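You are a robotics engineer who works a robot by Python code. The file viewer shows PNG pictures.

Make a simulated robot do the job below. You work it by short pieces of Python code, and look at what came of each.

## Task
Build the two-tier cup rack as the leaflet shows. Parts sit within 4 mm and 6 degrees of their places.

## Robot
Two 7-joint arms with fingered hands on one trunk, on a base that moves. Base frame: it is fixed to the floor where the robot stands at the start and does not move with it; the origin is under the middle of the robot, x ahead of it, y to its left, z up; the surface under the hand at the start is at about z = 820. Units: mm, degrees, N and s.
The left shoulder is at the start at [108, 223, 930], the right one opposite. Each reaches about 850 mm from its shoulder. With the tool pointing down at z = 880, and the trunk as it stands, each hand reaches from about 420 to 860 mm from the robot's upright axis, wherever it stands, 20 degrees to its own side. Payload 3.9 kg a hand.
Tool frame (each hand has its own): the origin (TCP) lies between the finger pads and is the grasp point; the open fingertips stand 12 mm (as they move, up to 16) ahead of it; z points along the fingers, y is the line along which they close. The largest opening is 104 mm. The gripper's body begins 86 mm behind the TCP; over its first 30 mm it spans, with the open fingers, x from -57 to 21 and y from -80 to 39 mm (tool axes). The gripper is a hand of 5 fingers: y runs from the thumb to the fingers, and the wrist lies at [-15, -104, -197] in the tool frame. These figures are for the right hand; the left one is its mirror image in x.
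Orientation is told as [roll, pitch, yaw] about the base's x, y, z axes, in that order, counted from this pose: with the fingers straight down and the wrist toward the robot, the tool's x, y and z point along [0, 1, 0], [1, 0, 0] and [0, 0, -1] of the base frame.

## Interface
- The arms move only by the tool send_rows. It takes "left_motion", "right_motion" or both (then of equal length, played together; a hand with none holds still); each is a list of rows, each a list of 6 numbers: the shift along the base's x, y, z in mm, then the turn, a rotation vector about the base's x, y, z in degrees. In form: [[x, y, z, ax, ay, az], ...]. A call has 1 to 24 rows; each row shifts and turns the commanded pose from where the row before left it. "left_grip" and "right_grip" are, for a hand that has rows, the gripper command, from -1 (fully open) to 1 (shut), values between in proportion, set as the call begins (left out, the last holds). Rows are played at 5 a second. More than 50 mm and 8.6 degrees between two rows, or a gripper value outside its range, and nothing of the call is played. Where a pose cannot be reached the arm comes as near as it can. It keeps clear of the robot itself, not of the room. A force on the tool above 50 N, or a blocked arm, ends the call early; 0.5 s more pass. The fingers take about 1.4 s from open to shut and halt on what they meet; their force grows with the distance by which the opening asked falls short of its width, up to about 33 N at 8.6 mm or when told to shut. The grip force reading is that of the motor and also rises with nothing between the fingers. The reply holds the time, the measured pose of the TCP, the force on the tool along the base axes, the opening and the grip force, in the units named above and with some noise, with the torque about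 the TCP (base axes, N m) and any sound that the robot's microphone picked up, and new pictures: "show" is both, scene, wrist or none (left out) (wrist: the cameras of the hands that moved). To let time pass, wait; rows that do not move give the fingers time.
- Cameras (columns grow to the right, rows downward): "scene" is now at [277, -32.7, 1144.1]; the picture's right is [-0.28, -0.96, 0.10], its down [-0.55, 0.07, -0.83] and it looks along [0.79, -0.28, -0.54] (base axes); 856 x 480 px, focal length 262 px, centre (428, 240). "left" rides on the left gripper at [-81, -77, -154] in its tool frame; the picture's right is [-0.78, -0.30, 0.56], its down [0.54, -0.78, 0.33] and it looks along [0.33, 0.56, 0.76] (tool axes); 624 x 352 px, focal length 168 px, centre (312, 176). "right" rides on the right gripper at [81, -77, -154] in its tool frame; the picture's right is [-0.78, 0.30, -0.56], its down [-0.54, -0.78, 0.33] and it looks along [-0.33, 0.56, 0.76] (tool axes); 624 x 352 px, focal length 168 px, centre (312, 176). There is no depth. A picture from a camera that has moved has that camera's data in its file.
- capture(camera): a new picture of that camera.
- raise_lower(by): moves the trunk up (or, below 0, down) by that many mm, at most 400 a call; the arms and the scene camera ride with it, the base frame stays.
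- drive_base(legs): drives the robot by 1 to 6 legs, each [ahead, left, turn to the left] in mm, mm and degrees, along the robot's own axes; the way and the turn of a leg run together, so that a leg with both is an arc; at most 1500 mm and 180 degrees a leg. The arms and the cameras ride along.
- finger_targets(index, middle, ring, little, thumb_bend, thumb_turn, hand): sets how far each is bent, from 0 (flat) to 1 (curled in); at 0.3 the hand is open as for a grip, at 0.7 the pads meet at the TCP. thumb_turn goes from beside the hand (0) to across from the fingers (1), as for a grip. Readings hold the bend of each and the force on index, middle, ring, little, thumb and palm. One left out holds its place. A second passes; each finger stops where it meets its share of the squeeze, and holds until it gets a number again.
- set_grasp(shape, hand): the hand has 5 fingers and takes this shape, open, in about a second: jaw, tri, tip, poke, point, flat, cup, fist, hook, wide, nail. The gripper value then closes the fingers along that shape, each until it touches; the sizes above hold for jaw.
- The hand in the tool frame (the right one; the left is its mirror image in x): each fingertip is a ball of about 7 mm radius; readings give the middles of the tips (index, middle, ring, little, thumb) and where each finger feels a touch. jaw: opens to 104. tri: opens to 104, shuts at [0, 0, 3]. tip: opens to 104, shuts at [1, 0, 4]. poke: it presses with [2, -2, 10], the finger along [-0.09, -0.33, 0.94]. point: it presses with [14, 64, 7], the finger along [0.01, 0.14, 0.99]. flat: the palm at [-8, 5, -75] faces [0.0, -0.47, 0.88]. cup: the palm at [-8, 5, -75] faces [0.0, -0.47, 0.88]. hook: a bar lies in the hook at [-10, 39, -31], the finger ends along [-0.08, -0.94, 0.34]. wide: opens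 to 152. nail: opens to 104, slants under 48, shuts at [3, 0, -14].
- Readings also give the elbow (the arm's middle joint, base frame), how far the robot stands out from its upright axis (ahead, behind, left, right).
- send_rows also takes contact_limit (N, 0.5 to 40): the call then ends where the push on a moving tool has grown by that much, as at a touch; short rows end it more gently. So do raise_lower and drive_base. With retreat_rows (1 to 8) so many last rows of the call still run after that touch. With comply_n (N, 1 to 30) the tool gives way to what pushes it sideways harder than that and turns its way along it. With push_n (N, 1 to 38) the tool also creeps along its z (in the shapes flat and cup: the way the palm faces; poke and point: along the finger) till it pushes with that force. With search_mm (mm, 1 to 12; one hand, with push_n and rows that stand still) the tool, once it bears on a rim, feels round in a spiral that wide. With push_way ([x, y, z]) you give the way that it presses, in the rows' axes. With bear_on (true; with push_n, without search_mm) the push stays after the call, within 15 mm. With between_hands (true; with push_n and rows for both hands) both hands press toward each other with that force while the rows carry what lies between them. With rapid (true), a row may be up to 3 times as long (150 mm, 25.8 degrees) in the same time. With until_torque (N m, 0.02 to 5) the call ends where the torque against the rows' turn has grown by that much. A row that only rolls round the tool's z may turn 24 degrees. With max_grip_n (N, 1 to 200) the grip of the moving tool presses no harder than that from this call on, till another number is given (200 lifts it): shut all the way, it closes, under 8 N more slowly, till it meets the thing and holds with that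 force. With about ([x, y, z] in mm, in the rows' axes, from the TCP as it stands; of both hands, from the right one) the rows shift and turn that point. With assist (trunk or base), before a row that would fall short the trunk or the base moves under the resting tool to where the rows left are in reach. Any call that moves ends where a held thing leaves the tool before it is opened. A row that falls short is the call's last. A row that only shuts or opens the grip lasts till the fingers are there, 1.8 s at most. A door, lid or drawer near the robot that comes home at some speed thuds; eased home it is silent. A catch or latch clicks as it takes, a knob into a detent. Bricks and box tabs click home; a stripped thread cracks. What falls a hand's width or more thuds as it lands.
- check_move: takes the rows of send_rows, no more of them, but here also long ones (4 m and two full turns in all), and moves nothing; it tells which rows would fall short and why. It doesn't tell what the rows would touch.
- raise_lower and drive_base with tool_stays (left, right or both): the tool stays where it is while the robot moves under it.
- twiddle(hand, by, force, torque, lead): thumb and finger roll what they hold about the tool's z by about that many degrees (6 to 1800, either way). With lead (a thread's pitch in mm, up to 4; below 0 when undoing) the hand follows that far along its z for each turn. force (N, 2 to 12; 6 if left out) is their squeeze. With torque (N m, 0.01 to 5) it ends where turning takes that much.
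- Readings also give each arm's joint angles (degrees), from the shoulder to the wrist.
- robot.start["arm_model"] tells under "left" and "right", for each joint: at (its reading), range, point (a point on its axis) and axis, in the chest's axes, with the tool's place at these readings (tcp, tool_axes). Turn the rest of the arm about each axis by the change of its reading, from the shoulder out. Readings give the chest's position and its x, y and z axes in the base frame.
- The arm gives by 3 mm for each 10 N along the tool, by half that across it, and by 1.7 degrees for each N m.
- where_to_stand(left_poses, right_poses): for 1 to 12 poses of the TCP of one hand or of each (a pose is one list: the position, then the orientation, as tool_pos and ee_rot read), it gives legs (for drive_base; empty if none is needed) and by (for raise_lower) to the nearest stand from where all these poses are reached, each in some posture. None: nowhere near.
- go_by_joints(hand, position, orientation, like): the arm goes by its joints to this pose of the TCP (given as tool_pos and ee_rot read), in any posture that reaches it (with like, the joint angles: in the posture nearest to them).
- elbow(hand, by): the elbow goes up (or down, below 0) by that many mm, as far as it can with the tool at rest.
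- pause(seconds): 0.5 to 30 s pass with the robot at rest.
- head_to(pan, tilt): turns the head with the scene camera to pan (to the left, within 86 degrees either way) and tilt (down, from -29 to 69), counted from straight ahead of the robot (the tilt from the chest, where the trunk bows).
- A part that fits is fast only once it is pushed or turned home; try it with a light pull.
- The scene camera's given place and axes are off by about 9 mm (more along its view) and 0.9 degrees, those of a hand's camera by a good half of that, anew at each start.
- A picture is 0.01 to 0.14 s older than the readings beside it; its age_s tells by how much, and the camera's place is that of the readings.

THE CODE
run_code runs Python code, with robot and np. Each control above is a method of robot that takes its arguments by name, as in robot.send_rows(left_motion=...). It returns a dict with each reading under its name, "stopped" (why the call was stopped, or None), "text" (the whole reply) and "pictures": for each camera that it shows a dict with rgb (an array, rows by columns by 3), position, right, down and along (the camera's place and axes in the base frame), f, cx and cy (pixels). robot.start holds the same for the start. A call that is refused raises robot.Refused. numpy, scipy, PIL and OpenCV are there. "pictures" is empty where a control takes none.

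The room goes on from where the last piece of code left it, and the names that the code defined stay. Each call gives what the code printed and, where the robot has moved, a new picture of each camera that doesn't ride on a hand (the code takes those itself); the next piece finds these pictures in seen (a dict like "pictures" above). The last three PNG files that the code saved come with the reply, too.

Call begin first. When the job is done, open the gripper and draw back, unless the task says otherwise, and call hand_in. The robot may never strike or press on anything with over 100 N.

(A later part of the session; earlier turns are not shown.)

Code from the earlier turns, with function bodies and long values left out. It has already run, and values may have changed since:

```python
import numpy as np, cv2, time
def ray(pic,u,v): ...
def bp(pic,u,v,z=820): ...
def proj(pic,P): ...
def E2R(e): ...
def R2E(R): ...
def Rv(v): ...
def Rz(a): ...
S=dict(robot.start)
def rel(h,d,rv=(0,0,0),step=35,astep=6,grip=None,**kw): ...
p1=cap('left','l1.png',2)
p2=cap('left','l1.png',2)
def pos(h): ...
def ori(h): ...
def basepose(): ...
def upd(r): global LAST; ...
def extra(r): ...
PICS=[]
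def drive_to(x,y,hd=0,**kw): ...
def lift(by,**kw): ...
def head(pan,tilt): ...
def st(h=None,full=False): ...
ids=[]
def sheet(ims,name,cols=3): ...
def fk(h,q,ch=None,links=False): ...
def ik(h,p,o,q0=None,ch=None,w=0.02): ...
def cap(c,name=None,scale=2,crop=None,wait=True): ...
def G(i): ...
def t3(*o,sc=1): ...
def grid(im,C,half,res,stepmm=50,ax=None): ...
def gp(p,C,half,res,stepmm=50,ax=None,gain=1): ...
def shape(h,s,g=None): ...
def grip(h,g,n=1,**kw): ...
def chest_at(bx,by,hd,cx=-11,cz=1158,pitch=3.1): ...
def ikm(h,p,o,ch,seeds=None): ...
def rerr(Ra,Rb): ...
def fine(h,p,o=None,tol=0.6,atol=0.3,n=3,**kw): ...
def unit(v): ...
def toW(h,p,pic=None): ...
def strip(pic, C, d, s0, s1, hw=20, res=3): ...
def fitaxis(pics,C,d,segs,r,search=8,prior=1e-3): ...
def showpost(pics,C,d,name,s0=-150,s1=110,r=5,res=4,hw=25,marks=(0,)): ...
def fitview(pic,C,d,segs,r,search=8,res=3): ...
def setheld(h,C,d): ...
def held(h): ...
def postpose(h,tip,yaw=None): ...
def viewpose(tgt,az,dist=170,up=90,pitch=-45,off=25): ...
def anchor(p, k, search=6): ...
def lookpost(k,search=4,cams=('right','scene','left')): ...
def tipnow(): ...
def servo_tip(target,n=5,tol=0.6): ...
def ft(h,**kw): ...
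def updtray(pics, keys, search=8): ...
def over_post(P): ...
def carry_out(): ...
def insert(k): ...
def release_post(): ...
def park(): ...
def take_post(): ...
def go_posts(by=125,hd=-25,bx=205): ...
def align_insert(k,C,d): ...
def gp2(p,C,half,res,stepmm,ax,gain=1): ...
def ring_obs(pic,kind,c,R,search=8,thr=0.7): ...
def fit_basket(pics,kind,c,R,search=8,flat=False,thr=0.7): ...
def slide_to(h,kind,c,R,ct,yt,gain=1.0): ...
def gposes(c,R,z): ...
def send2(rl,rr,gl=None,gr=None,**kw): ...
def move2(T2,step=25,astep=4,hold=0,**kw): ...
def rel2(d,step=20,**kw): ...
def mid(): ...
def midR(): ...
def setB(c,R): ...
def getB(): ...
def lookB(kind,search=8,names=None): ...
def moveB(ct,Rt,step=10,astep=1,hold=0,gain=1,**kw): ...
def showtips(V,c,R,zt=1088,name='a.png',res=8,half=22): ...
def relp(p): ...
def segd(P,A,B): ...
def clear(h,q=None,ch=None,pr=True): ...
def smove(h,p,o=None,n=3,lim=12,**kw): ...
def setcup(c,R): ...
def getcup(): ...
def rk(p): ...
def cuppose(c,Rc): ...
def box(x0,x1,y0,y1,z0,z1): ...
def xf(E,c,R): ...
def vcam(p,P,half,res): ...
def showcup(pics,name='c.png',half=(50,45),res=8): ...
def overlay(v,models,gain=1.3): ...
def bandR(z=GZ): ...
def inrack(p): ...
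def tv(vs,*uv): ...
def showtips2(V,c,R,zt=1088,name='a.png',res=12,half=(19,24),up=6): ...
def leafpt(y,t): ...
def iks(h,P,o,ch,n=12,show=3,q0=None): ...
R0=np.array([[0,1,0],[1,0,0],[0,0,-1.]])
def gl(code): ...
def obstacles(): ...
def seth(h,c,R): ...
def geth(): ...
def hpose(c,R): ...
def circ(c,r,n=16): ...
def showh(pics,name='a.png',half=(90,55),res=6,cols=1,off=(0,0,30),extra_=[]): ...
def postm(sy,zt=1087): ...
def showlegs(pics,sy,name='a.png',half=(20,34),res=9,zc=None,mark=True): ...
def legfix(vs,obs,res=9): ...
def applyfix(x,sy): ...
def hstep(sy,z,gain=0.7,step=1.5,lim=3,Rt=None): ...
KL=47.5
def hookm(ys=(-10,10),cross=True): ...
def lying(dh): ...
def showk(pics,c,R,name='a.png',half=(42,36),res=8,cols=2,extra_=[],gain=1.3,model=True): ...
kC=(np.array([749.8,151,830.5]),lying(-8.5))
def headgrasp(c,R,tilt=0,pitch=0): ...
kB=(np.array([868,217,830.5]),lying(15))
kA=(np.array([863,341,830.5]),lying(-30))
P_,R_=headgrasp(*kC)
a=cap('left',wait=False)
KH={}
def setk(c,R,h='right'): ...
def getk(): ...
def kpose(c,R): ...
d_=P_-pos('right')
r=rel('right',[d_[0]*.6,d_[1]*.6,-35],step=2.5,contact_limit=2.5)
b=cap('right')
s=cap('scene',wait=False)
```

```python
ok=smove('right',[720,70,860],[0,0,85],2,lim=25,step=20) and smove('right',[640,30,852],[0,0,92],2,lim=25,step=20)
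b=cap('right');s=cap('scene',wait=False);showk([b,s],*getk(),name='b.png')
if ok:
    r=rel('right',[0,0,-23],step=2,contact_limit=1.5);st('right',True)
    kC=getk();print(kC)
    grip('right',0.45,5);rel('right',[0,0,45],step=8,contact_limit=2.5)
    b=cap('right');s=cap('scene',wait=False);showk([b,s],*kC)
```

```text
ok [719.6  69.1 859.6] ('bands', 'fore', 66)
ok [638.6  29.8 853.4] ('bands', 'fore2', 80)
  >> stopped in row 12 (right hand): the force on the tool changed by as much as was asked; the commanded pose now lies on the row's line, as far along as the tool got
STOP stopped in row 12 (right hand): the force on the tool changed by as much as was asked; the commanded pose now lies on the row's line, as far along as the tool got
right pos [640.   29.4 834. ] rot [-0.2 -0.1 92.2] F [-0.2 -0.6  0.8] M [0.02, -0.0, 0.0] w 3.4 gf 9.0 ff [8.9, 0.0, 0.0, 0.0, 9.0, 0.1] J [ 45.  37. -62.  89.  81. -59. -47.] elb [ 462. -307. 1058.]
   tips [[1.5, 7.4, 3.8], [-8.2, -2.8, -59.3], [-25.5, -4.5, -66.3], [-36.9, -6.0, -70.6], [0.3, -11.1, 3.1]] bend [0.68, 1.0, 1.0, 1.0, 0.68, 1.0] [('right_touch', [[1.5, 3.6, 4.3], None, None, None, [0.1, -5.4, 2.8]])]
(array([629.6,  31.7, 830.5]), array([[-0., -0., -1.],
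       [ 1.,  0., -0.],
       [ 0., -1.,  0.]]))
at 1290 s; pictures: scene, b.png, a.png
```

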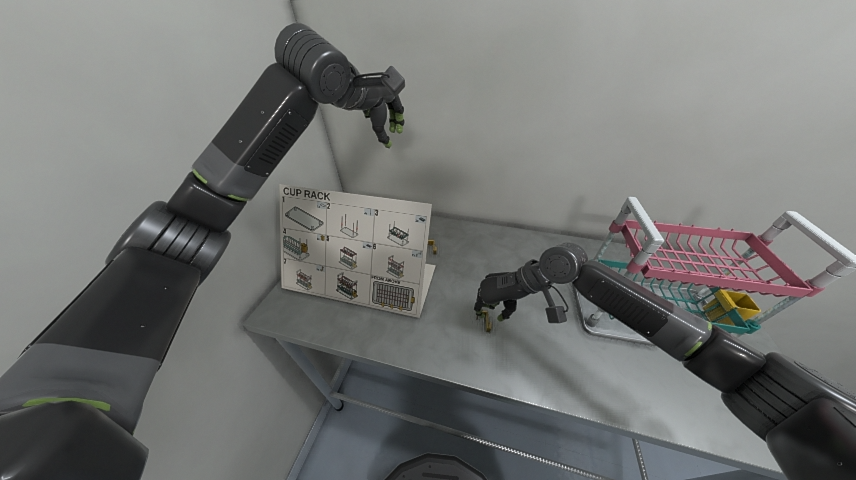

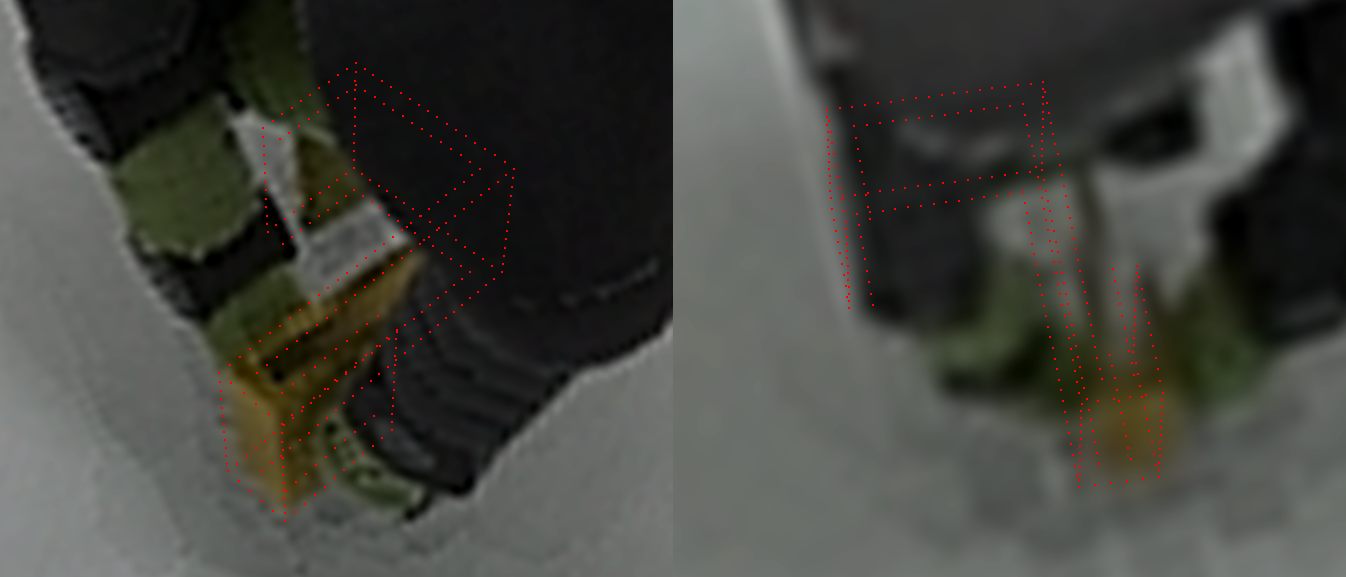

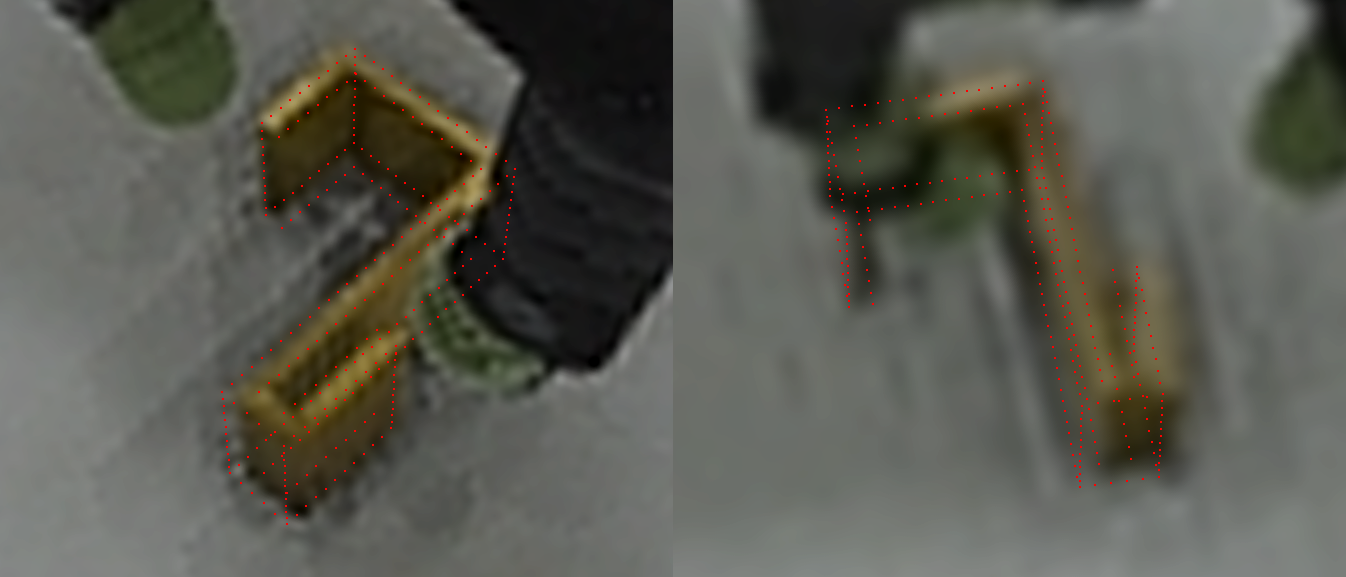

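```python
kC=(np.array([631,30.5,830.5]),lying(3))
smove('right',[720,80,950],[0,0,85],2,lim=30);smove('right',[800,90,960],[0,0,90],1,lim=30)
smove('left',[850,130,1370],[0,-35,-15],2,lim=30);st('left')
ql=np.array(S['left_joint angles'])
for bs in [(204,100,20),(204,100,35)]:
    ch=chest_at(*bs,cx=-8,cz=1150,pitch=3);print(bs,fk('left',ql,ch)[0]);clear('left',ql,ch)
    q,e=ik('right',np.array([850,120,960.]),[0,0,90],None,ch);print(q.round(0),e);clear('right',q,ch)
```

```text
ok [720.6  82.8 950. ] ('bands', 'fore', 54)
ok [801.3  88.3 960.3] ('bands', 'fore', 53)
ok [ 849.6  128.8 1370.8] ('wallL', 'fore', 241)
left pos [ 849.6  128.8 1370.8] rot [ -0.  -35.1 -15.2] F [ 0.2 -0.9  1. ] M [-0.04, 0.04, -0.01] w 30.8 gf 0.0 ff [0.0, 0.0, 0.0, 0.0, 0.0, 0.1] J [ 93.   7. -47.  69.  40. -66.  27.] elb [ 487.  357. 1275.]
(204, 100, 20) [ 850.8  301.2 1241.9]
left clear [('posts', 'cam', 489), ('bands', 'cam', 473), ('leaf', 'hand', 189), ('wallL', 'fore', 144), ('wallB', 'hand', 253)]
[ 76.  31. -51.  58.  89. -83. -50.] 0.005899469056974485
right clear [('posts', 'fore', 44), ('bands', 'fore', 47), ('leaf', 'hand', 90), ('wallL', 'hand', 508), ('wallB', 'fore2', 173)]
(204, 100, 35) [ 776.7  461.8 1241.9]
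left clear [('posts', 'cam', 604), ('bands', 'cam', 590), ('leaf', 'hand', 197), ('wallL', 'fore', 91), ('wallB', 'hand', 331)]
[ 65.  57. -44.  78.  95. -80. -42.] 0.012898667811455985
right clear [('posts', 'fore', 6), ('bands', 'fore', 11), ('leaf', 'hand', 90), ('wallL', 'hand', 508), ('wallB', 'fore2', 173)]
at 1296 s; pictures: scene
```

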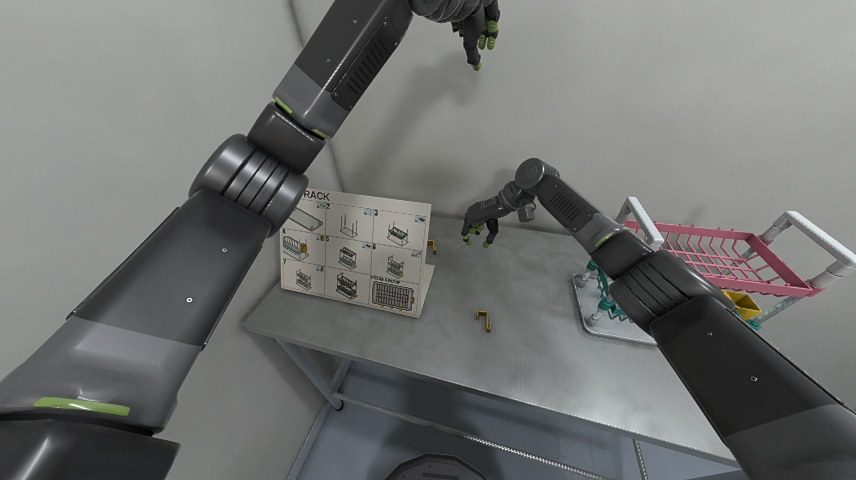

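```python
OB=obstacles();_ob=obstacles
def obstacles(): return OB
res_=[]
for by_ in [120,150,175]:
    for hd_ in [18,24,30]:
        for cz in [1200,1150]:
            ch=chest_at(205,by_,hd_,cx=-20 if cz>1180 else -8,cz=cz,pitch=1 if cz>1180 else 3)
            out=[min(x[2] for x in clear('left',ql,ch,False))]
            for P_,R_ in [headgrasp(*kB,-12),headgrasp(*kA,20),(np.array([860,150,890.]),E2R([0,0,90])),(np.array([740,90,860.]),E2R([0,0,90]))]:
                m_=[];
                for j3 in(-42,-62):
                    q,e=ik('right',P_,R_,[62,25,j3,50,80,-65,-50],ch,w=0.01)
                    m_.append(min(x[2] for x in clear('right',q,ch,False)))
                out.append((min(m_),int(q[3]) if e<1 else -int(e)))
            print(by_,hd_,cz,out)
```

```text
120 18 1200 [137, (78, -7), (1, -39), (104, 37), (38, 85)]
120 18 1150 [132, (85, 29), (12, -22), (82, 48), (30, 91)]
120 24 1200 [112, (85, 28), (10, -24), (78, 50), (25, 90)]
120 24 1150 [107, (85, 45), (15, -8), (60, 58), (17, 97)]
120 30 1200 [92, (85, 44), (12, -9), (57, 59), (15, 96)]
120 30 1150 [86, (85, 56), (34, 27), (42, 67), (4, 102)]
150 18 1200 [107, (76, -1), (3, -30), (106, 40), (47, 86)]
150 18 1150 [102, (85, 36), (9, -14), (88, 51), (39, 92)]
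150 24 1200 [82, (85, 35), (7, -16), (85, 52), (35, 91)]
150 24 1150 [77, (85, 49), (11, 7), (69, 60), (25, 98)]
150 30 1200 [62, (85, 48), (8, -1), (66, 61), (25, 96)]
150 30 1150 [56, (85, 59), (38, 37), (52, 68), (17, 102)]
175 18 1200 [82, (80, 18), (0, -24), (106, 43), (56, 86)]
175 18 1150 [77, (85, 40), (6, -9), (95, 53), (47, 92)]
175 24 1200 [57, (85, 39), (4, -10), (92, 54), (44, 92)]
175 24 1150 [52, (85, 52), (24, 25), (77, 62), (34, 98)]
175 30 1200 [37, (85, 51), (18, 22), (74, 62), (30, 97)]
175 30 1150 [31, (85, 61), (39, 43), (61, 69), (29, 102)]
at 1296 s; pictures: none, as the robot has not moved
```

```python
drive_to(198,148,9,tool_stays='right');clear('left');clear('right')
drive_to(203,148,20,tool_stays='right');clear('left');clear('right')
smove('right',[860,150,950],[0,0,92],2,lim=30)
lift(-100,tool_stays='right');clear('left');clear('right')
smove('right',[890,190,920],[0,0,95],2,lim=30)
st()
b=cap('right','r.png');a=cap('left','l.png',wait=False)
sheet([gp(p,np.array([885,280,840.]),(90,50),6,10,gain=1.4) for p in (b,a)],'a.png',1)
```

```text
base [196.2 145.9   8.9]
left clear [('posts', 'cam', 513), ('bands', 'cam', 488), ('leaf', 'fore', 271), ('wallL', 'fore', 156), ('wallB', 'hand', 252)]
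right clear [('posts', 'fore', 77), ('bands', 'fore', 63), ('leaf', 'hand', 94), ('wallL', 'hand', 541), ('wallB', 'fore2', 224)]
base [203.1 150.9  20. ]
left clear [('posts', 'cam', 588), ('bands', 'cam', 566), ('leaf', 'fore', 306), ('wallL', 'fore', 103), ('wallB', 'hand', 276)]
right clear [('posts', 'fore', 46), ('bands', 'fore', 32), ('leaf', 'hand', 93), ('wallL', 'hand', 541), ('wallB', 'fore2', 226)]
ok [858.3 149.9 949.7] ('leaf', 'hand', 78)
chest [ 196.   142.8 1145.5] [-262.0, 129.0] None
left clear [('posts', 'cam', 533), ('bands', 'cam', 516), ('leaf', 'fore', 214), ('wallL', 'fore', 131), ('wallB', 'hand', 277)]
right clear [('posts', 'fore', 80), ('bands', 'fore', 84), ('leaf', 'hand', 77), ('wallL', 'hand', 478), ('wallB', 'fore2', 164)]
ok [891.2 189.9 920.3] ('leaf', 'cam', 77)
left pos [ 834.4  339.2 1270.2] rot [ -0.1 -35.2  -4.3] F [-0.3  0.1  0.2] M [0.01, 0.0, -0.01] w 30.8 gf 0.0 ff [0.0, 0.0, 0.0, 0.0, 0.0, 0.1] J [ 90.  -0. -32.  73.  28. -75.  19.] elb [ 467.  469. 1140.]
right pos [891.2 189.9 920.3] rot [ 0.1 -0.1 95. ] F [ 0.3  0.  -1.4] M [0.0, -0.01, 0.0] w 26.3 gf 0.0 ff [0.0, 0.0, 0.1, 0.0, 0.1, 0.0] J [ 84.  17. -52.  26.  89. -84. -71.] elb [ 627.  -20. 1101.]
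at 1309 s; pictures: scene, r.png, l.png, a.png
```

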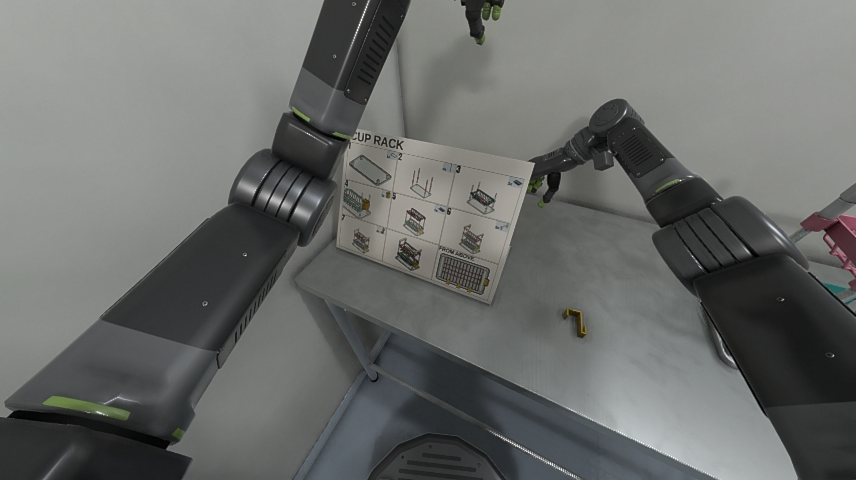

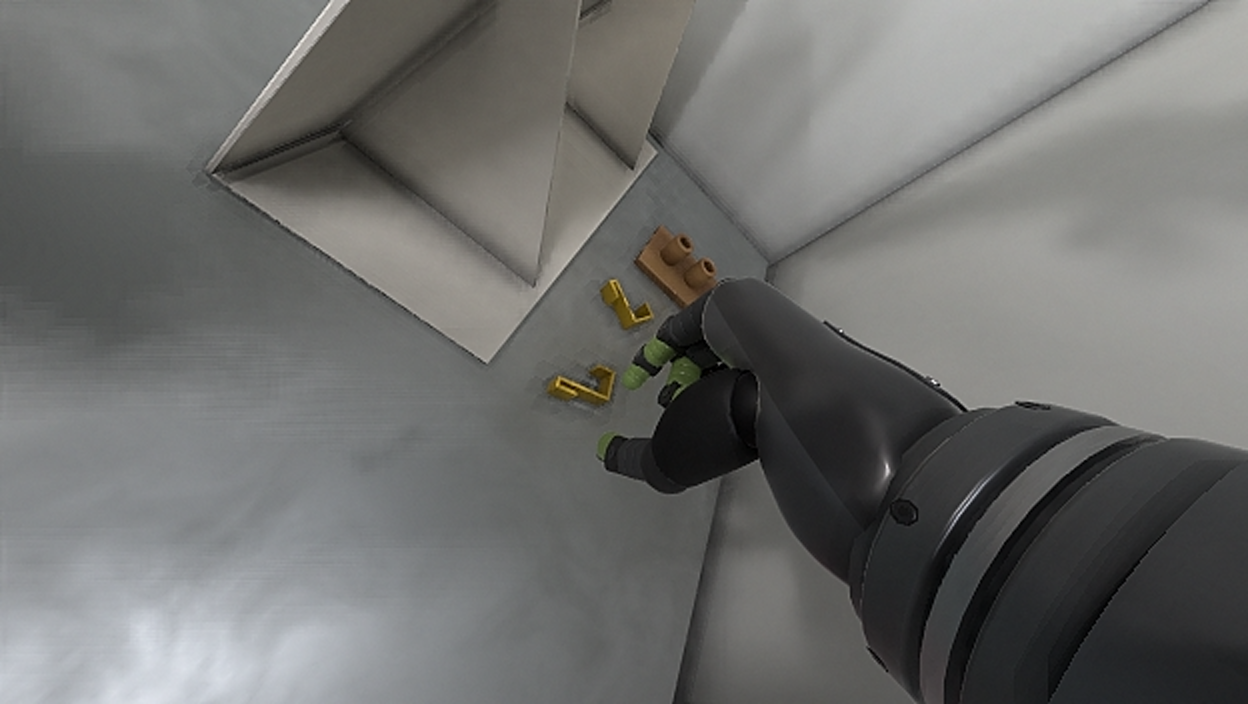

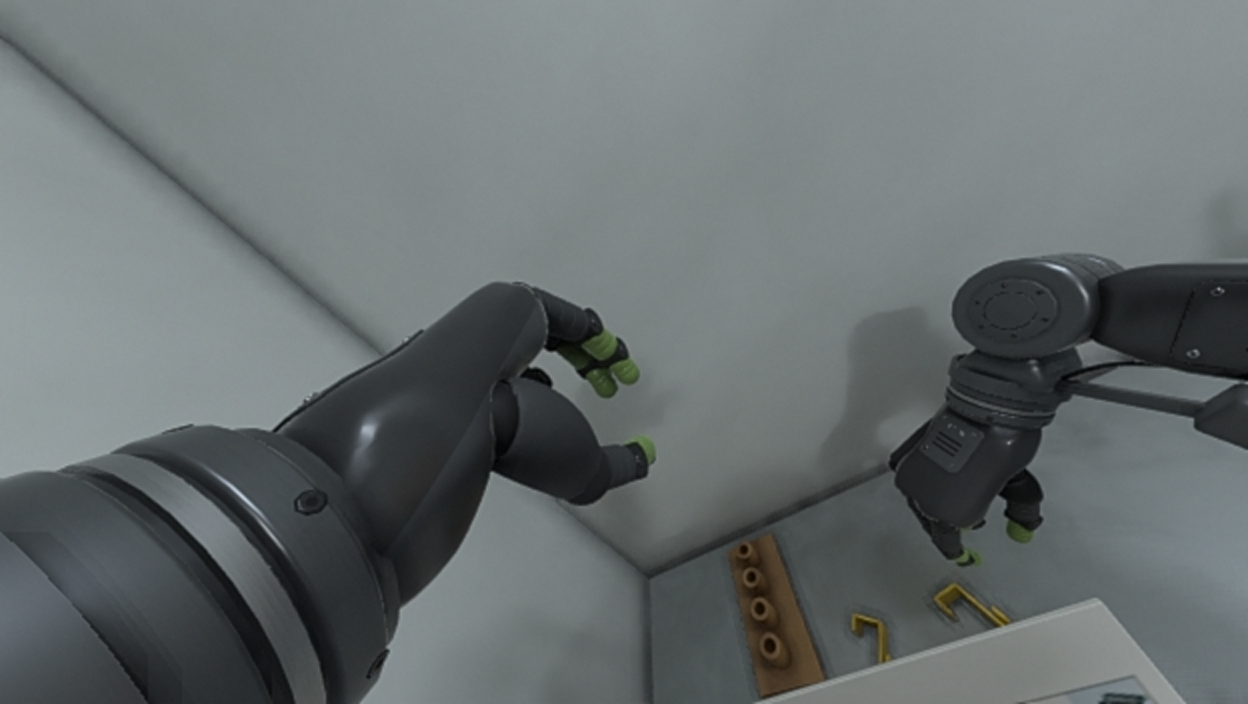

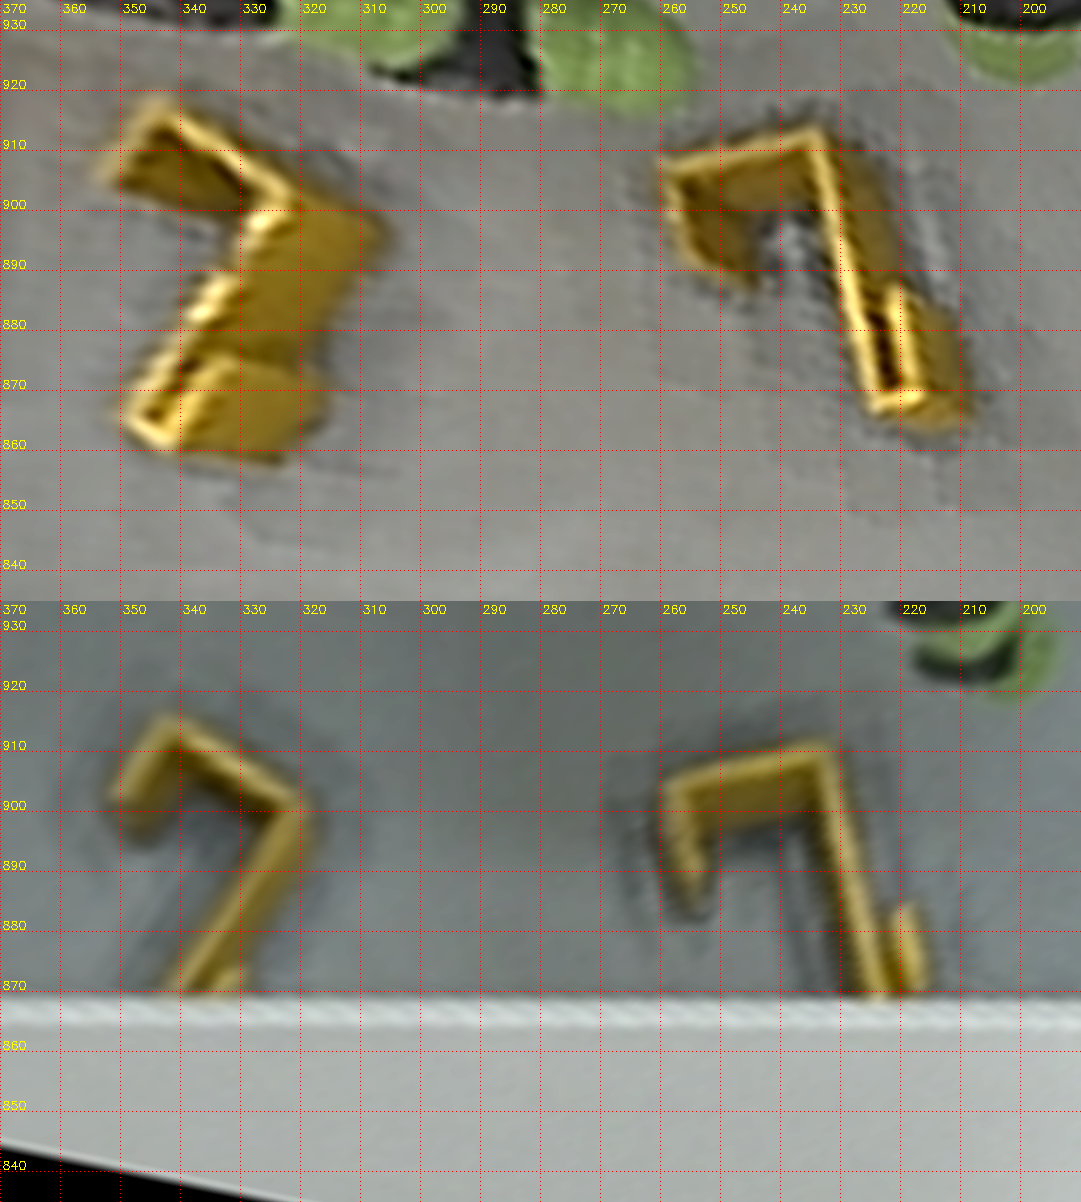

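```python
KW=9.5
KB=[(-7,3,-3,0),(0,3,-KL,0),(-7,-4,-18.5,0),(0,27.5,-KL,-KL+3),(24.5,27.5,-KL,-KL+17)]
KV=np.array([[[x,y,z] for x in b_[:2] for y in(-KW,KW) for z in b_[2:]] for b_ in KB],float)
def sil(v,c,R):
    im=np.zeros(v['rgb'].shape[:2],np.uint8)
    uv=(proj(v,c+KV.reshape(-1,3)@R.T)-0.5).reshape(5,8,2)
    big=np.zeros((im.shape[0]*3,im.shape[1]*3),np.uint8)
    for u in uv: cv2.fillConvexPoly(big,cv2.convexHull(np.round((u*3+1)*16).astype(np.int32)),255,cv2.LINE_8,4)
    return cv2.resize(big,im.shape[::-1],interpolation=cv2.INTER_AREA).astype(np.float32)/255
def ymask(im):
    f=im.astype(np.float32);r,g,b=f[...,0],f[...,1],f[...,2];mx=f.max(2)
    sc=(np.minimum(r,g)-b)/(mx+12);Y=np.clip((sc-0.14)/0.26,0,1)*(r>g*0.99)*(r<g*1.62)
    sat=(mx-f.min(2))/(mx+8)
    unk=((mx<62)&(Y<0.5))|((g>r*1.0)&(g>b*1.2)&(sat>0.22))|((r>g*1.3)&(b>g*0.95))|(mx<3)
    unk=cv2.dilate(unk.astype(np.uint8),np.ones((3,3)))>0
    return Y,~(unk&(Y<0.8))
def fitk(pics,c,R,flat=False,prior=1.0,pr=True):
    c=np.asarray(c,float);m0=np.array([8,0,-24.])
    for sg in (5,2):
        D=[]
        for p in pics:
            v=vcam(p,c+R@m0,42,3);Y,ok=ymask(v['rgb']);dist=np.linalg.norm(c-p['position'])/p['f']
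            D.append((v,Y,ok.astype(np.float32),min(1,1.2/dist)))
        def app(x):
            Rx=Rv(x[3:])@R;return c+R@m0+x[:3]-Rx@m0,Rx
        def f(x):
            cx,Rx=app(x);r=[]
            for v,Y,ok,w in D: r.append((cv2.GaussianBlur((sil(v,cx,Rx)-Y)*ok,(0,0),sg)[::2,::2]*w).ravel())
            wp=np.array([.05,.05,30,30,30,.03]) if flat else np.array([.08,.08,.08,.1,.1,.1])*prior
            return np.concatenate(r+[x*wp])
        x=np.zeros(6)
        for it in range(7):
            r0=f(x);Jm=np.array([(f(x+e)-f(x-e))/(2*e.sum()) for e in np.diag([.4,.4,.4,1,1,1])]).T
            dx=-np.linalg.lstsq(Jm,r0,rcond=None)[0];dx*=min(1,4/max(1e-6,np.abs(dx).max()));x+=dx
            if np.abs(dx).max()<0.05: break
        c,R=app(x)
    if pr: print('hook',c,'dh' if flat else 'R',np.degrees(np.arctan2(-R[1,2],-R[0,2])).round(1) if flat else R.round(2).tolist(),'cost',round(float(r0@r0),1))
    return c,R
KM=hookm((-KW,KW));KM[...,1]=np.clip(KM[...,1],-KW,KW)
kB=fitk([b,a],[866,222.3,830.5],lying(13.5),True)
kA=fitk([b],[862.5,346,830.5],lying(-33.5),True)
showk([b,a],*kB,name='a.png');showk([b,a],*kA,name='b.png')
```

```text
hook [867.7 223.  830.5] dh 12.8 cost 65.6
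hook [864.  347.5 830.5] dh -34.3 cost 29.4
at 1309 s; pictures: a.png, b.png
```

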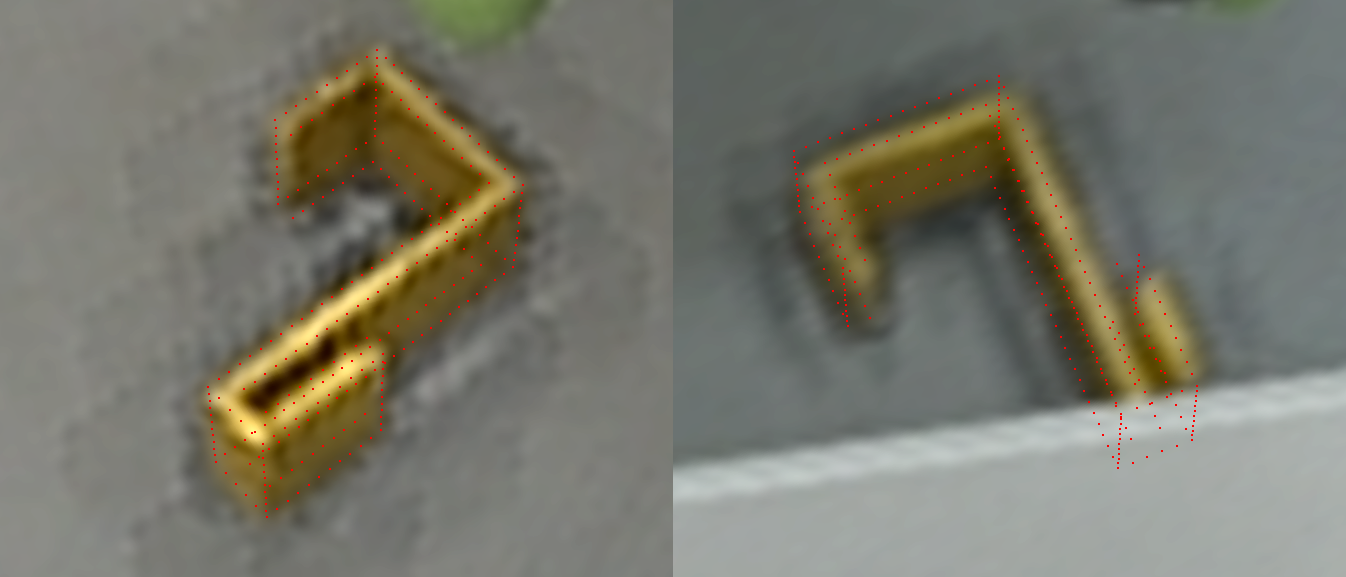

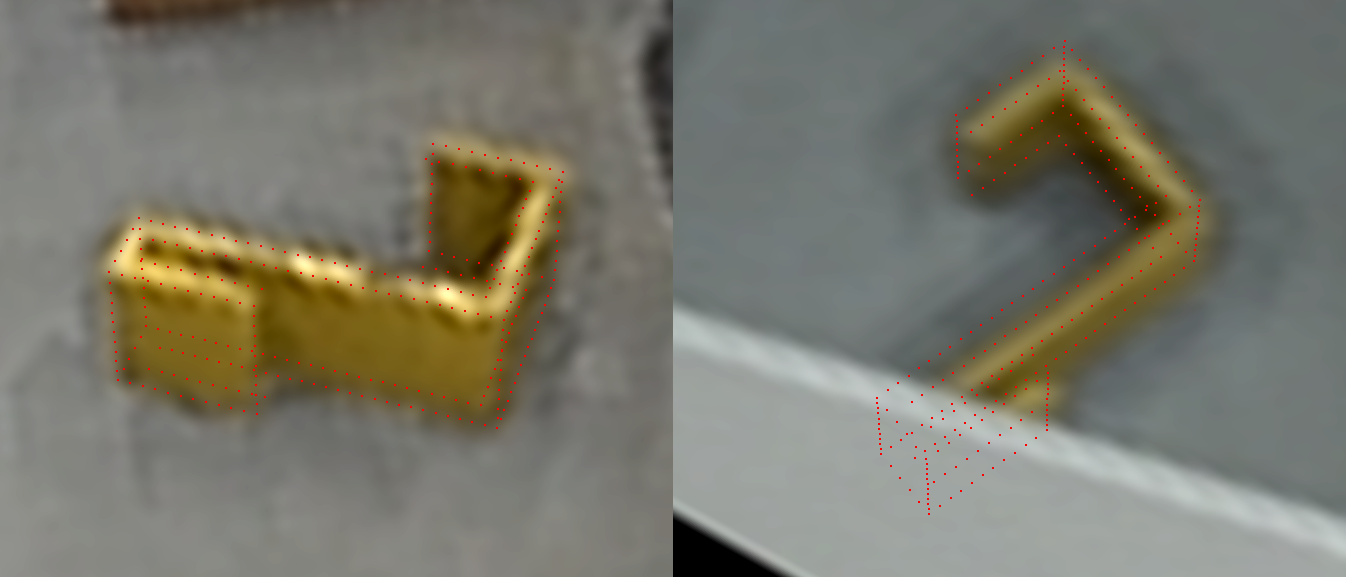

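```python
def headgrasp(c,R,tilt=0,pitch=0):
    yw=np.degrees(np.arctan2(R[1,0],R[0,0]));Rt=Rz(yw)@Rv([0,pitch,0])@Rv([tilt,0,0])@R0
    P=c+R@[-2,0,-11.5];P[2]=830.5
    return P-Rt@[1,-1,3.5],Rt
def pickhead(k,tilt,lim=25,n=2):
    P_,R_=headgrasp(*k,tilt)
    if not smove('right',P_+[0,0,40],R_,n,lim=lim): return None
    fine('right',P_+[0,0,30],R_,n=1)
    b=cap('right');k=fitk([b],*k,True);P_,R_=headgrasp(*k,tilt);showk([b],*k,name='b.png',cols=1)
    d_=P_-pos('right');r=rel('right',[d_[0]*.8,d_[1]*.8,-20],rerr(ori('right'),R_),step=4,contact_limit=2)
    if r['stopped']: st('right',True);return None
    d_=P_-pos('right');r=rel('right',[d_[0]*.6,d_[1]*.6,d_[2]-4],step=2,contact_limit=2);st('right',True);clear('right')
    rel('right',[(P_[0]-pos('right')[0])*.5,(P_[1]-pos('right')[1])*.5,1.5]);print(pos('right')-P_)
    grip('right',1,7,max_grip_n=12);st('right',True)
    setk(*k);rel('right',[0,0,22],step=6)
    b=cap('right');showk([b],*getk(),cols=1);st('right',True);return k
kk=pickhead(kB,-12)
```

```text
ok [879.7 227.1 873.2] ('leaf', 'cam', 63)
hook [867.5 224.9 830.5] dh 12.7 cost 22.1
  >> stopped in row 7 (right hand): the force on the tool changed by as much as was asked; the commanded pose now lies on the row's line, as far along as the tool got
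STOP stopped in row 7 (right hand): the force on the tool changed by as much as was asked; the commanded pose now lies on the row's line, as far along as the tool got
right pos [880.7 227.  833.4] rot [-12.    0.1 102.4] F [ 0.4 -0.4  2.1] M [0.08, 0.02, -0.02] w 27.2 gf 0.0 ff [1.5, 0.0, 0.1, 0.1, 0.0, 0.0] J [ 70.  19. -51.  42.  85. -70. -78.] elb [ 618.  -40. 1033.]
   tips [[0.8, 21.1, 4.3], [-7.4, -4.5, -48.1], [-25.0, -6.6, -54.5], [-37.3, -8.3, -62.5], [0.1, -22.2, 3.5]] bend [0.59, 0.93, 0.95, 0.96, 0.59, 1.0] [('right_touch', [[2.4, 23.2, 12.2], None, None, None, None])]
right clear [('posts', 'fore', 146), ('bands', 'fore', 155), ('leaf', 'cam', 72), ('wallL', 'hand', 402), ('wallB', 'fore2', 165)]
[ 1.3 -2.2  0.5]
right pos [880.7 224.5 834.9] rot [-12.1   0.1 102.4] F [-0.4 -0.3  0.4] M [0.01, -0.02, 0.02] w 3.3 gf 11.9 ff [12.1, 0.1, 0.0, 0.1, 12.1, 0.0] J [ 70.  20. -51.  43.  84. -70. -77.] elb [ 615.  -40. 1030.]
   tips [[2.2, 8.9, 4.6], [-7.9, -1.7, -58.3], [-25.3, -4.2, -65.6], [-37.3, -6.4, -71.1], [-0.7, -10.5, 3.5]] bend [0.67, 1.0, 1.0, 1.0, 0.69, 1.0] [('right_touch', [[2.0, 5.5, 5.2], None, None, None, [0.7, -5.2, 3.4]])]
right pos [879.2 225.6 855.4] rot [-12.    0.2 102.4] F [0.2 0.1 0.4] M [0.02, -0.0, 0.0] w 3.6 gf 12.3 ff [12.5, 0.0, 0.0, 0.0, 12.5, 0.0] J [ 71.  20. -51.  45.  84. -72. -74.] elb [ 618.  -46. 1038.]
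   tips [[2.2, 8.9, 4.6], [-7.9, -1.7, -58.3], [-25.3, -4.2, -65.6], [-37.3, -6.4, -71.1], [1.2, -10.6, 3.4]] bend [0.67, 1.0, 1.0, 1.0, 0.69, 1.0] [('right_touch', [[1.5, 5.0, 4.0], None, None, None, [1.5, -3.4, 3.3]])]
at 1321 s; pictures: scene, b.png, a.png
```

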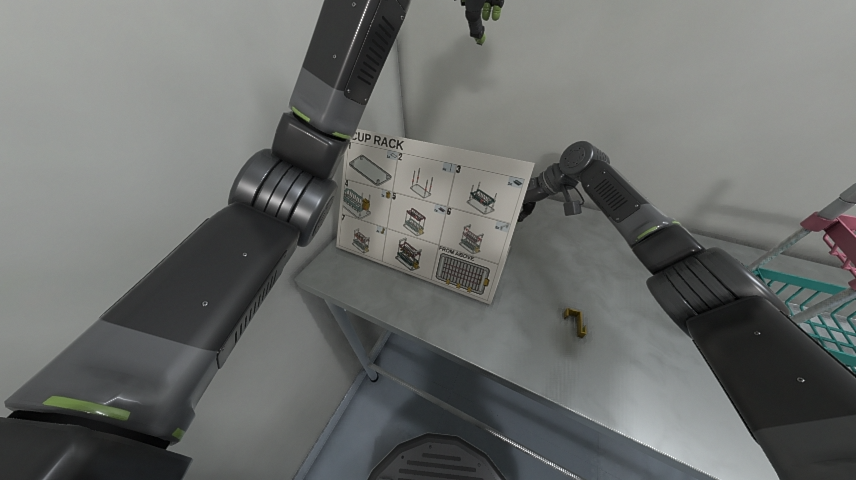

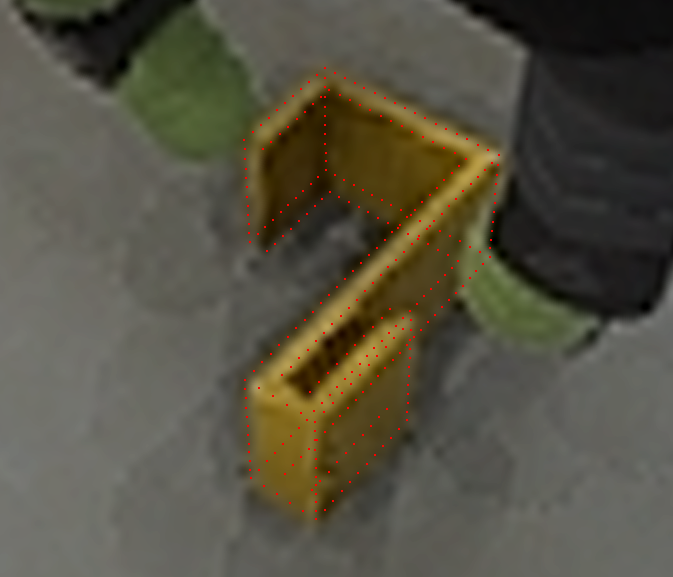

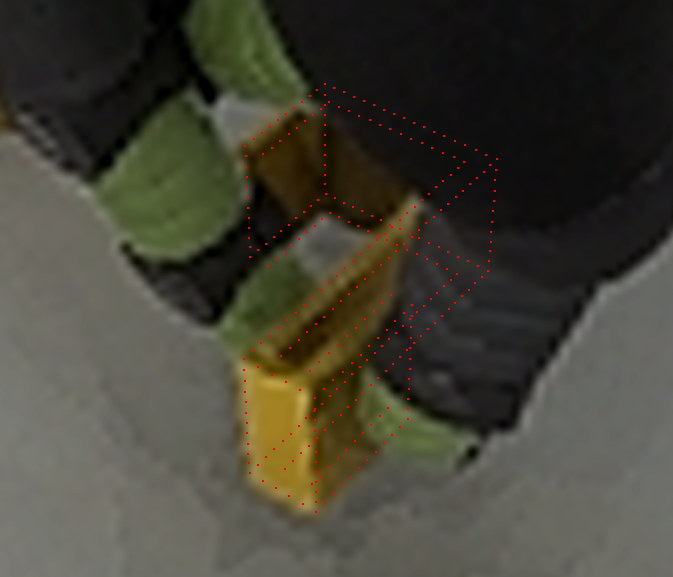

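```python
def putdown(c,R,via,lim=22):
    P_,R_=kpose(c,R)
    for v_ in via:
        if not smove('right',v_,R_,2,lim=lim,step=20): return None
    if not smove('right',P_+[0,0,20],R_,2,lim=lim,step=20): return None
    r=rel('right',[0,0,-24],step=2,contact_limit=1.5);st('right');k=getk();k[0][2]=830.5
    grip('right',0.45,5);rel('right',[0,0,42],step=8,contact_limit=2.5)
    b=cap('right');k=fitk([b],k[0],lying(np.degrees(np.arctan2(-k[1][1,2],-k[1][0,2]))),True);showk([b],*k,cols=1);return k
kB=putdown([700,110,830.5],lying(-3),[[865,140,860]]);clear('right')
```

```text
ok [865.7 138.8 858.3] ('posts', 'fore', 63)
ok [714.  106.2 854.7] ('leaf', 'hand', 67)
  >> stopped in row 12 (right hand): the force on the tool changed by as much as was asked; the commanded pose now lies on the row's line, as far along as the tool got
STOP stopped in row 12 (right hand): the force on the tool changed by as much as was asked; the commanded pose now lies on the row's line, as far along as the tool got
right pos [714.7 105.5 834.2] rot [-12.1  -0.3  86.7] F [ 0.8 -0.5  1.4] M [0.0, 0.02, 0.0] w 3.6 gf 11.9 ff [12.0, 0.0, 0.1, 0.0, 12.0, 0.1] J [ 44.  57. -48. 110.  72. -58. -30.] elb [ 526. -256. 1007.]
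hook [702.2 108.9 830.5] dh -3.6 cost 14.6
right clear [('posts', 'fore', 67), ('bands', 'fore', 62), ('leaf', 'hand', 66), ('wallL', 'hand', 521), ('wallB', 'hand', 340)]
at 1334 s; pictures: scene, a.png
```

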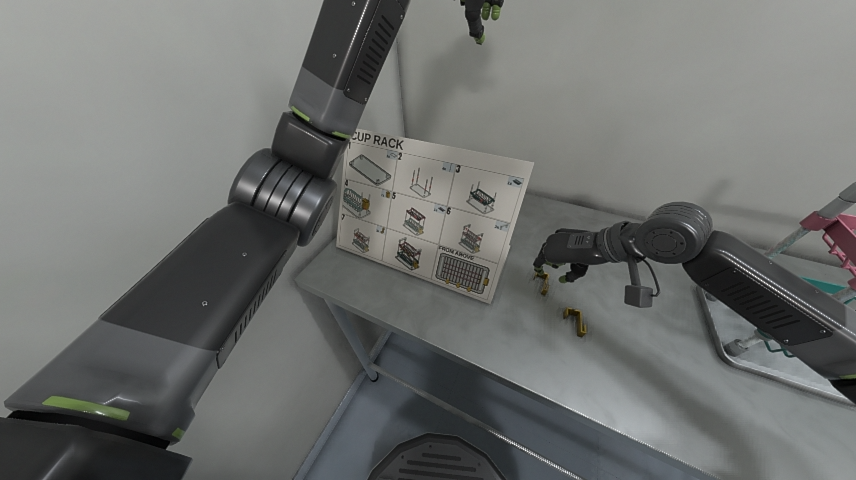

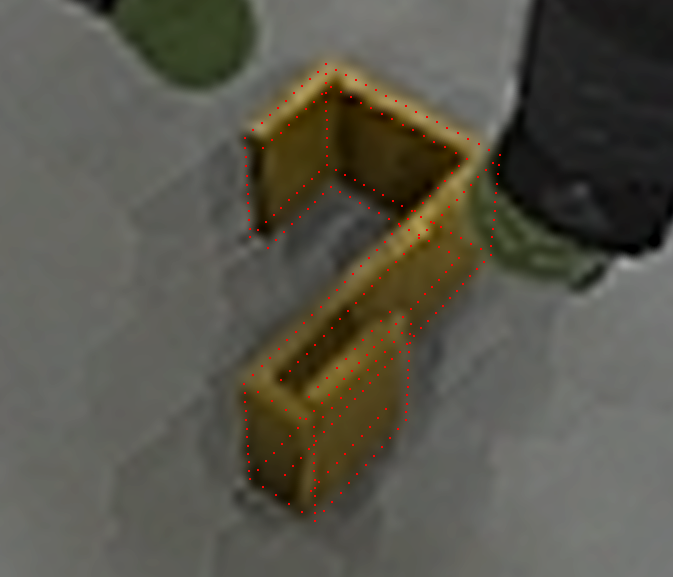

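```python
ids=[i for i in range(len(PICS)) if PICS[i]['cam']=='right' and np.linalg.norm(PICS[i]['tp']-[891,190,920])<5];p1=G(ids[0])
ids=[i for i in range(len(PICS)) if PICS[i]['cam']=='right' and np.linalg.norm(PICS[i]['tp']-[767.4,90.6,942.6])<3];p2=G(ids[0])
foot=bp(p1,535/2,287/2,824);print(foot,bp(p2,604/2,326/2,824),bp(p1,345/2,137/2,824),bp(p1,487/2,362/2,824))
def onY(p,u,v,y): o,d=ray(p,u,v);return o+d*(y-o[1])/d[1]
print(onY(p1,580/2,0,foot[1]),onY(p2,663/2,197/2,foot[1]))
e0=foot;e1=onY(p2,663/2,197/2,foot[1]);dd=(e1-e0)/(e1[2]-e0[2])
OB['gusset']=np.array([e0+dd*t for t in np.arange(0,250,10)]);print(OB['gusset'][-1])
for bs,cz in [((205,150,30),1146),((205,150,33),1146),((205,150,30),1110)]:
    ch=chest_at(*bs,cx=-8,cz=cz,pitch=3)
    for dy in [0,12,22]:
        for tilt in [15,25,32]:
            P_,R_=headgrasp(kA[0],Rz(dy)@kA[1],tilt)
            q,e=ik('right',P_,R_,[65,25,-48,45,80,-65,-30],ch,w=0.01)
            print(bs,cz,dy,tilt,round(e,1),q.round(0),[x for x in clear('right',q,ch,False) if x[2]<70])
```

```text
Traceback (most recent call last):
  File "code176", line 1, in <module>
    ids=[i for i in range(len(PICS)) if PICS[i]['cam']=='right' and np.linalg.norm(PICS[i]['tp']-[891,190,920])<5];p1=G(ids[0])
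                                                                                   ~~~~~~~^^^^^^
KeyError: 'tp'
at 1334 s; pictures: none, as the robot has not moved
```

```python
def findpic(cam,P,tol=4): return [i for i in range(len(PICS)) if PICS[i]['cam']==cam and 'tp' in PICS[i] and np.linalg.norm(PICS[i]['tp']-P)<tol]
p1=G(findpic('right',[891,190,920])[-1]);p2=G(findpic('right',[767.4,90.6,942.6])[-1])
foot=bp(p1,535/2,287/2,824);print(foot,bp(p2,604/2,326/2,824),bp(p1,345/2,137/2,824),bp(p1,487/2,362/2,824))
def onY(p,u,v,y): o,d=ray(p,u,v);return o+d*(y-o[1])/d[1]
print(onY(p1,580/2,0,foot[1]),onY(p2,663/2,197/2,foot[1]))
e0=foot;e1=onY(p2,663/2,197/2,foot[1]);dd=(e1-e0)/(e1[2]-e0[2])
OB['gusset']=np.array([e0+dd*t for t in np.arange(0,250,10)]);print(OB['gusset'][-1])
for bs,cz in [((205,150,30),1146),((205,150,33),1146),((205,150,30),1110)]:
    ch=chest_at(*bs,cx=-8,cz=cz,pitch=3)
    for dy in [0,12,22]:
        for tilt in [15,25,32]:
            P_,R_=headgrasp(kA[0],Rz(dy)@kA[1],tilt)
            q,e=ik('right',P_,R_,[65,25,-48,45,80,-65,-30],ch,w=0.01)
            print(bs,cz,dy,tilt,round(e,1),q.round(0),[x for x in clear('right',q,ch,False) if x[2]<70])
```

```text
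[809.4 291.1 824. ] [810.4 295.3 824. ] [637.3 291.1 824. ] [817.5 207.7 824. ]
[ 754.7  291.1 1006.9] [759.6 291.1 987.1]
[ 736.1  291.1 1064. ]
(205, 150, 30) 1146 0 15 0.0 [ 66.  22. -49.  46.  74. -59. -13.] [('leaf', 'fore2', 27), ('gusset', 'cam', 15)]
(205, 150, 30) 1146 0 25 0.0 [ 68.  19. -44.  33.  84. -63. -22.] [('leaf', 'fore2', 44), ('gusset', 'cam', 41)]
(205, 150, 30) 1146 0 32 0.0 [ 73.  14. -40.  16.  89. -66. -32.] [('leaf', 'fore2', 42), ('gusset', 'cam', 60)]
(205, 150, 30) 1146 12 15 0.0 [ 72.  16. -47.  28.  82. -65. -36.] [('leaf', 'fore2', 22), ('gusset', 'cam', 26)]
(205, 150, 30) 1146 12 25 9.2 [ 78.  10. -44.   7.  89. -68. -46.] [('leaf', 'fore2', 18), ('gusset', 'cam', 45)]
(205, 150, 30) 1146 12 32 19.9 [ 77.  11. -41.   7.  91. -70. -45.] [('leaf', 'fore2', 29), ('gusset', 'cam', 53)]
(205, 150, 30) 1146 22 15 7.6 [ 79.   9. -52.   7.  92. -68. -56.] [('leaf', 'fore2', 2), ('gusset', 'cam', 29)]
(205, 150, 30) 1146 22 25 25.0 [ 78.  10. -49.   7.  95. -71. -54.] [('leaf', 'fore2', 15), ('gusset', 'cam', 39)]
(205, 150, 30) 1146 22 32 36.8 [ 77.  11. -42.   7.  91. -73. -51.] [('leaf', 'fore2', 24), ('gusset', 'cam', 47)]
(205, 150, 33) 1146 0 15 0.0 [ 64.  28. -48.  52.  74. -60.  -9.] [('leaf', 'fore2', 31), ('gusset', 'cam', 15)]
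(205, 150, 33) 1146 0 25 0.0 [ 65.  25. -44.  41.  84. -62. -18.] [('leaf', 'fore2', 51), ('gusset', 'cam', 41)]
(205, 150, 33) 1146 0 32 0.0 [ 67.  22. -40.  30.  89. -66. -24.] [('leaf', 'fore2', 57), ('gusset', 'cam', 60)]
(205, 150, 33) 1146 12 15 0.0 [ 69.  22. -46.  37.  82. -65. -31.] [('leaf', 'fore2', 31), ('gusset', 'cam', 26)]
(205, 150, 33) 1146 12 25 2.4 [ 77.  13. -40.   7.  87. -70. -47.] [('leaf', 'fore2', 18), ('gusset', 'cam', 53)]
(205, 150, 33) 1146 12 32 13.2 [ 76.  14. -37.   7.  88. -72. -45.] [('leaf', 'fore', 28), ('gusset', 'cam', 60)]
(205, 150, 33) 1146 22 15 0.7 [ 79.  12. -44.   8.  85. -71. -56.] [('leaf', 'fore2', 2), ('gusset', 'cam', 38)]
(205, 150, 33) 1146 22 25 18.2 [ 78.  13. -41.   7.  88. -73. -54.] [('leaf', 'fore2', 14), ('gusset', 'cam', 47)]
(205, 150, 33) 1146 22 32 30.2 [ 77.  14. -36.   7.  87. -75. -52.] [('leaf', 'fore2', 23), ('gusset', 'cam', 54)]
(205, 150, 30) 1110 0 15 0.0 [ 69.  24. -49.  50.  74. -63.  -9.] [('leaf', 'fore2', 32), ('gusset', 'cam', 15)]
(205, 150, 30) 1110 0 25 0.0 [ 70.  21. -45.  39.  83. -65. -17.] [('leaf', 'fore2', 51), ('gusset', 'cam', 41)]
(205, 150, 30) 1110 0 32 0.0 [ 72.  18. -41.  27.  88. -68. -23.] [('leaf', 'fore2', 56), ('gusset', 'cam', 60)]
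(205, 150, 30) 1110 12 15 0.0 [ 74.  18. -47.  33.  81. -68. -31.] [('leaf', 'fore2', 30), ('gusset', 'cam', 26)]
(205, 150, 30) 1110 12 25 5.0 [ 81.  10. -43.   7.  88. -72. -44.] [('leaf', 'fore2', 21), ('gusset', 'cam', 50)]
(205, 150, 30) 1110 12 32 15.4 [ 80.  11. -41.   7.  91. -73. -43.] [('leaf', 'fore', 31), ('gusset', 'cam', 58)]
(205, 150, 30) 1110 22 15 3.9 [ 83.   9. -54.   7.  94. -72. -54.] [('leaf', 'fore2', 4), ('gusset', 'cam', 34)]
(205, 150, 30) 1110 22 25 20.9 [ 82.  10. -52.   7.  97. -74. -51.] [('leaf', 'fore2', 18), ('gusset', 'cam', 44)]
(205, 150, 30) 1110 22 32 32.5 [ 80.  11. -43.   7.  92. -76. -49.] [('leaf', 'fore2', 27), ('gusset', 'cam', 52)]
at 1334 s; pictures: none, as the robot has not moved
```

```python
PA,RA=headgrasp(*kA,25)
ok=smove('right',[800,110,900],[0,0,80],2,lim=30) and smove('right',[890,200,900],Rz(65)@Rv([15,0,0])@R0,3,lim=30)
if ok:
    drive_to(*basepose()[:2],27,tool_stays='right');clear('left');clear('right')
    ok=smove('right',[895,265,890],RA,2,lim=28)
if ok:
    drive_to(*basepose()[:2],32,tool_stays='right');clear('left');clear('right')
st();b=cap('right','r.png')
```

```text
ok [796.7 111.1 899.7] ('posts', 'fore', 40)
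ok [890.4 198.4 900.9] ('leaf', 'cam', 45)
base [204.6 149.   27. ]
left clear [('posts', 'cam', 585), ('bands', 'cam', 569), ('leaf', 'hand', 219), ('wallL', 'fore', 101), ('wallB', 'hand', 306), ('gusset', 'hand', 268)]
right clear [('posts', 'fore', 102), ('bands', 'fore', 111), ('leaf', 'cam', 46), ('wallL', 'hand', 446), ('wallB', 'hand', 127), ('gusset', 'cam', 140)]
ok [894.2 265.8 889.4] ('leaf', 'cam', 38)
base [204.  149.6  32.1]
left clear [('posts', 'cam', 623), ('bands', 'cam', 607), ('leaf', 'hand', 223), ('wallL', 'fore', 83), ('wallB', 'hand', 333), ('gusset', 'cam', 285)]
right clear [('posts', 'fore', 136), ('bands', 'fore', 148), ('leaf', 'cam', 38), ('wallL', 'hand', 391), ('wallB', 'hand', 115), ('gusset', 'cam', 103)]
left pos [ 780.5  467.9 1269.8] rot [ -0.1 -35.1   7.9] F [ 0.3  0.1 -1. ] M [0.01, 0.0, 0.01] w 30.8 gf 0.0 ff [0.0, 0.1, 0.0, 0.0, 0.0, 0.0] J [ 90.  -0. -32.  73.  28. -75.  19.] elb [ 397.  514. 1139.]
right pos [895.2 266.4 889.3] rot [24.9 -0.2 55.8] F [-0.1 -0.7  0.3] M [-0.0, 0.03, -0.02] w 25.8 gf 0.1 ff [0.1, 0.0, 0.0, 0.1, 0.0, 0.0] J [ 68.  33. -41.  48.  86. -70. -17.] elb [ 653.  -32. 1036.]
at 1346 s; pictures: scene, r.png
```

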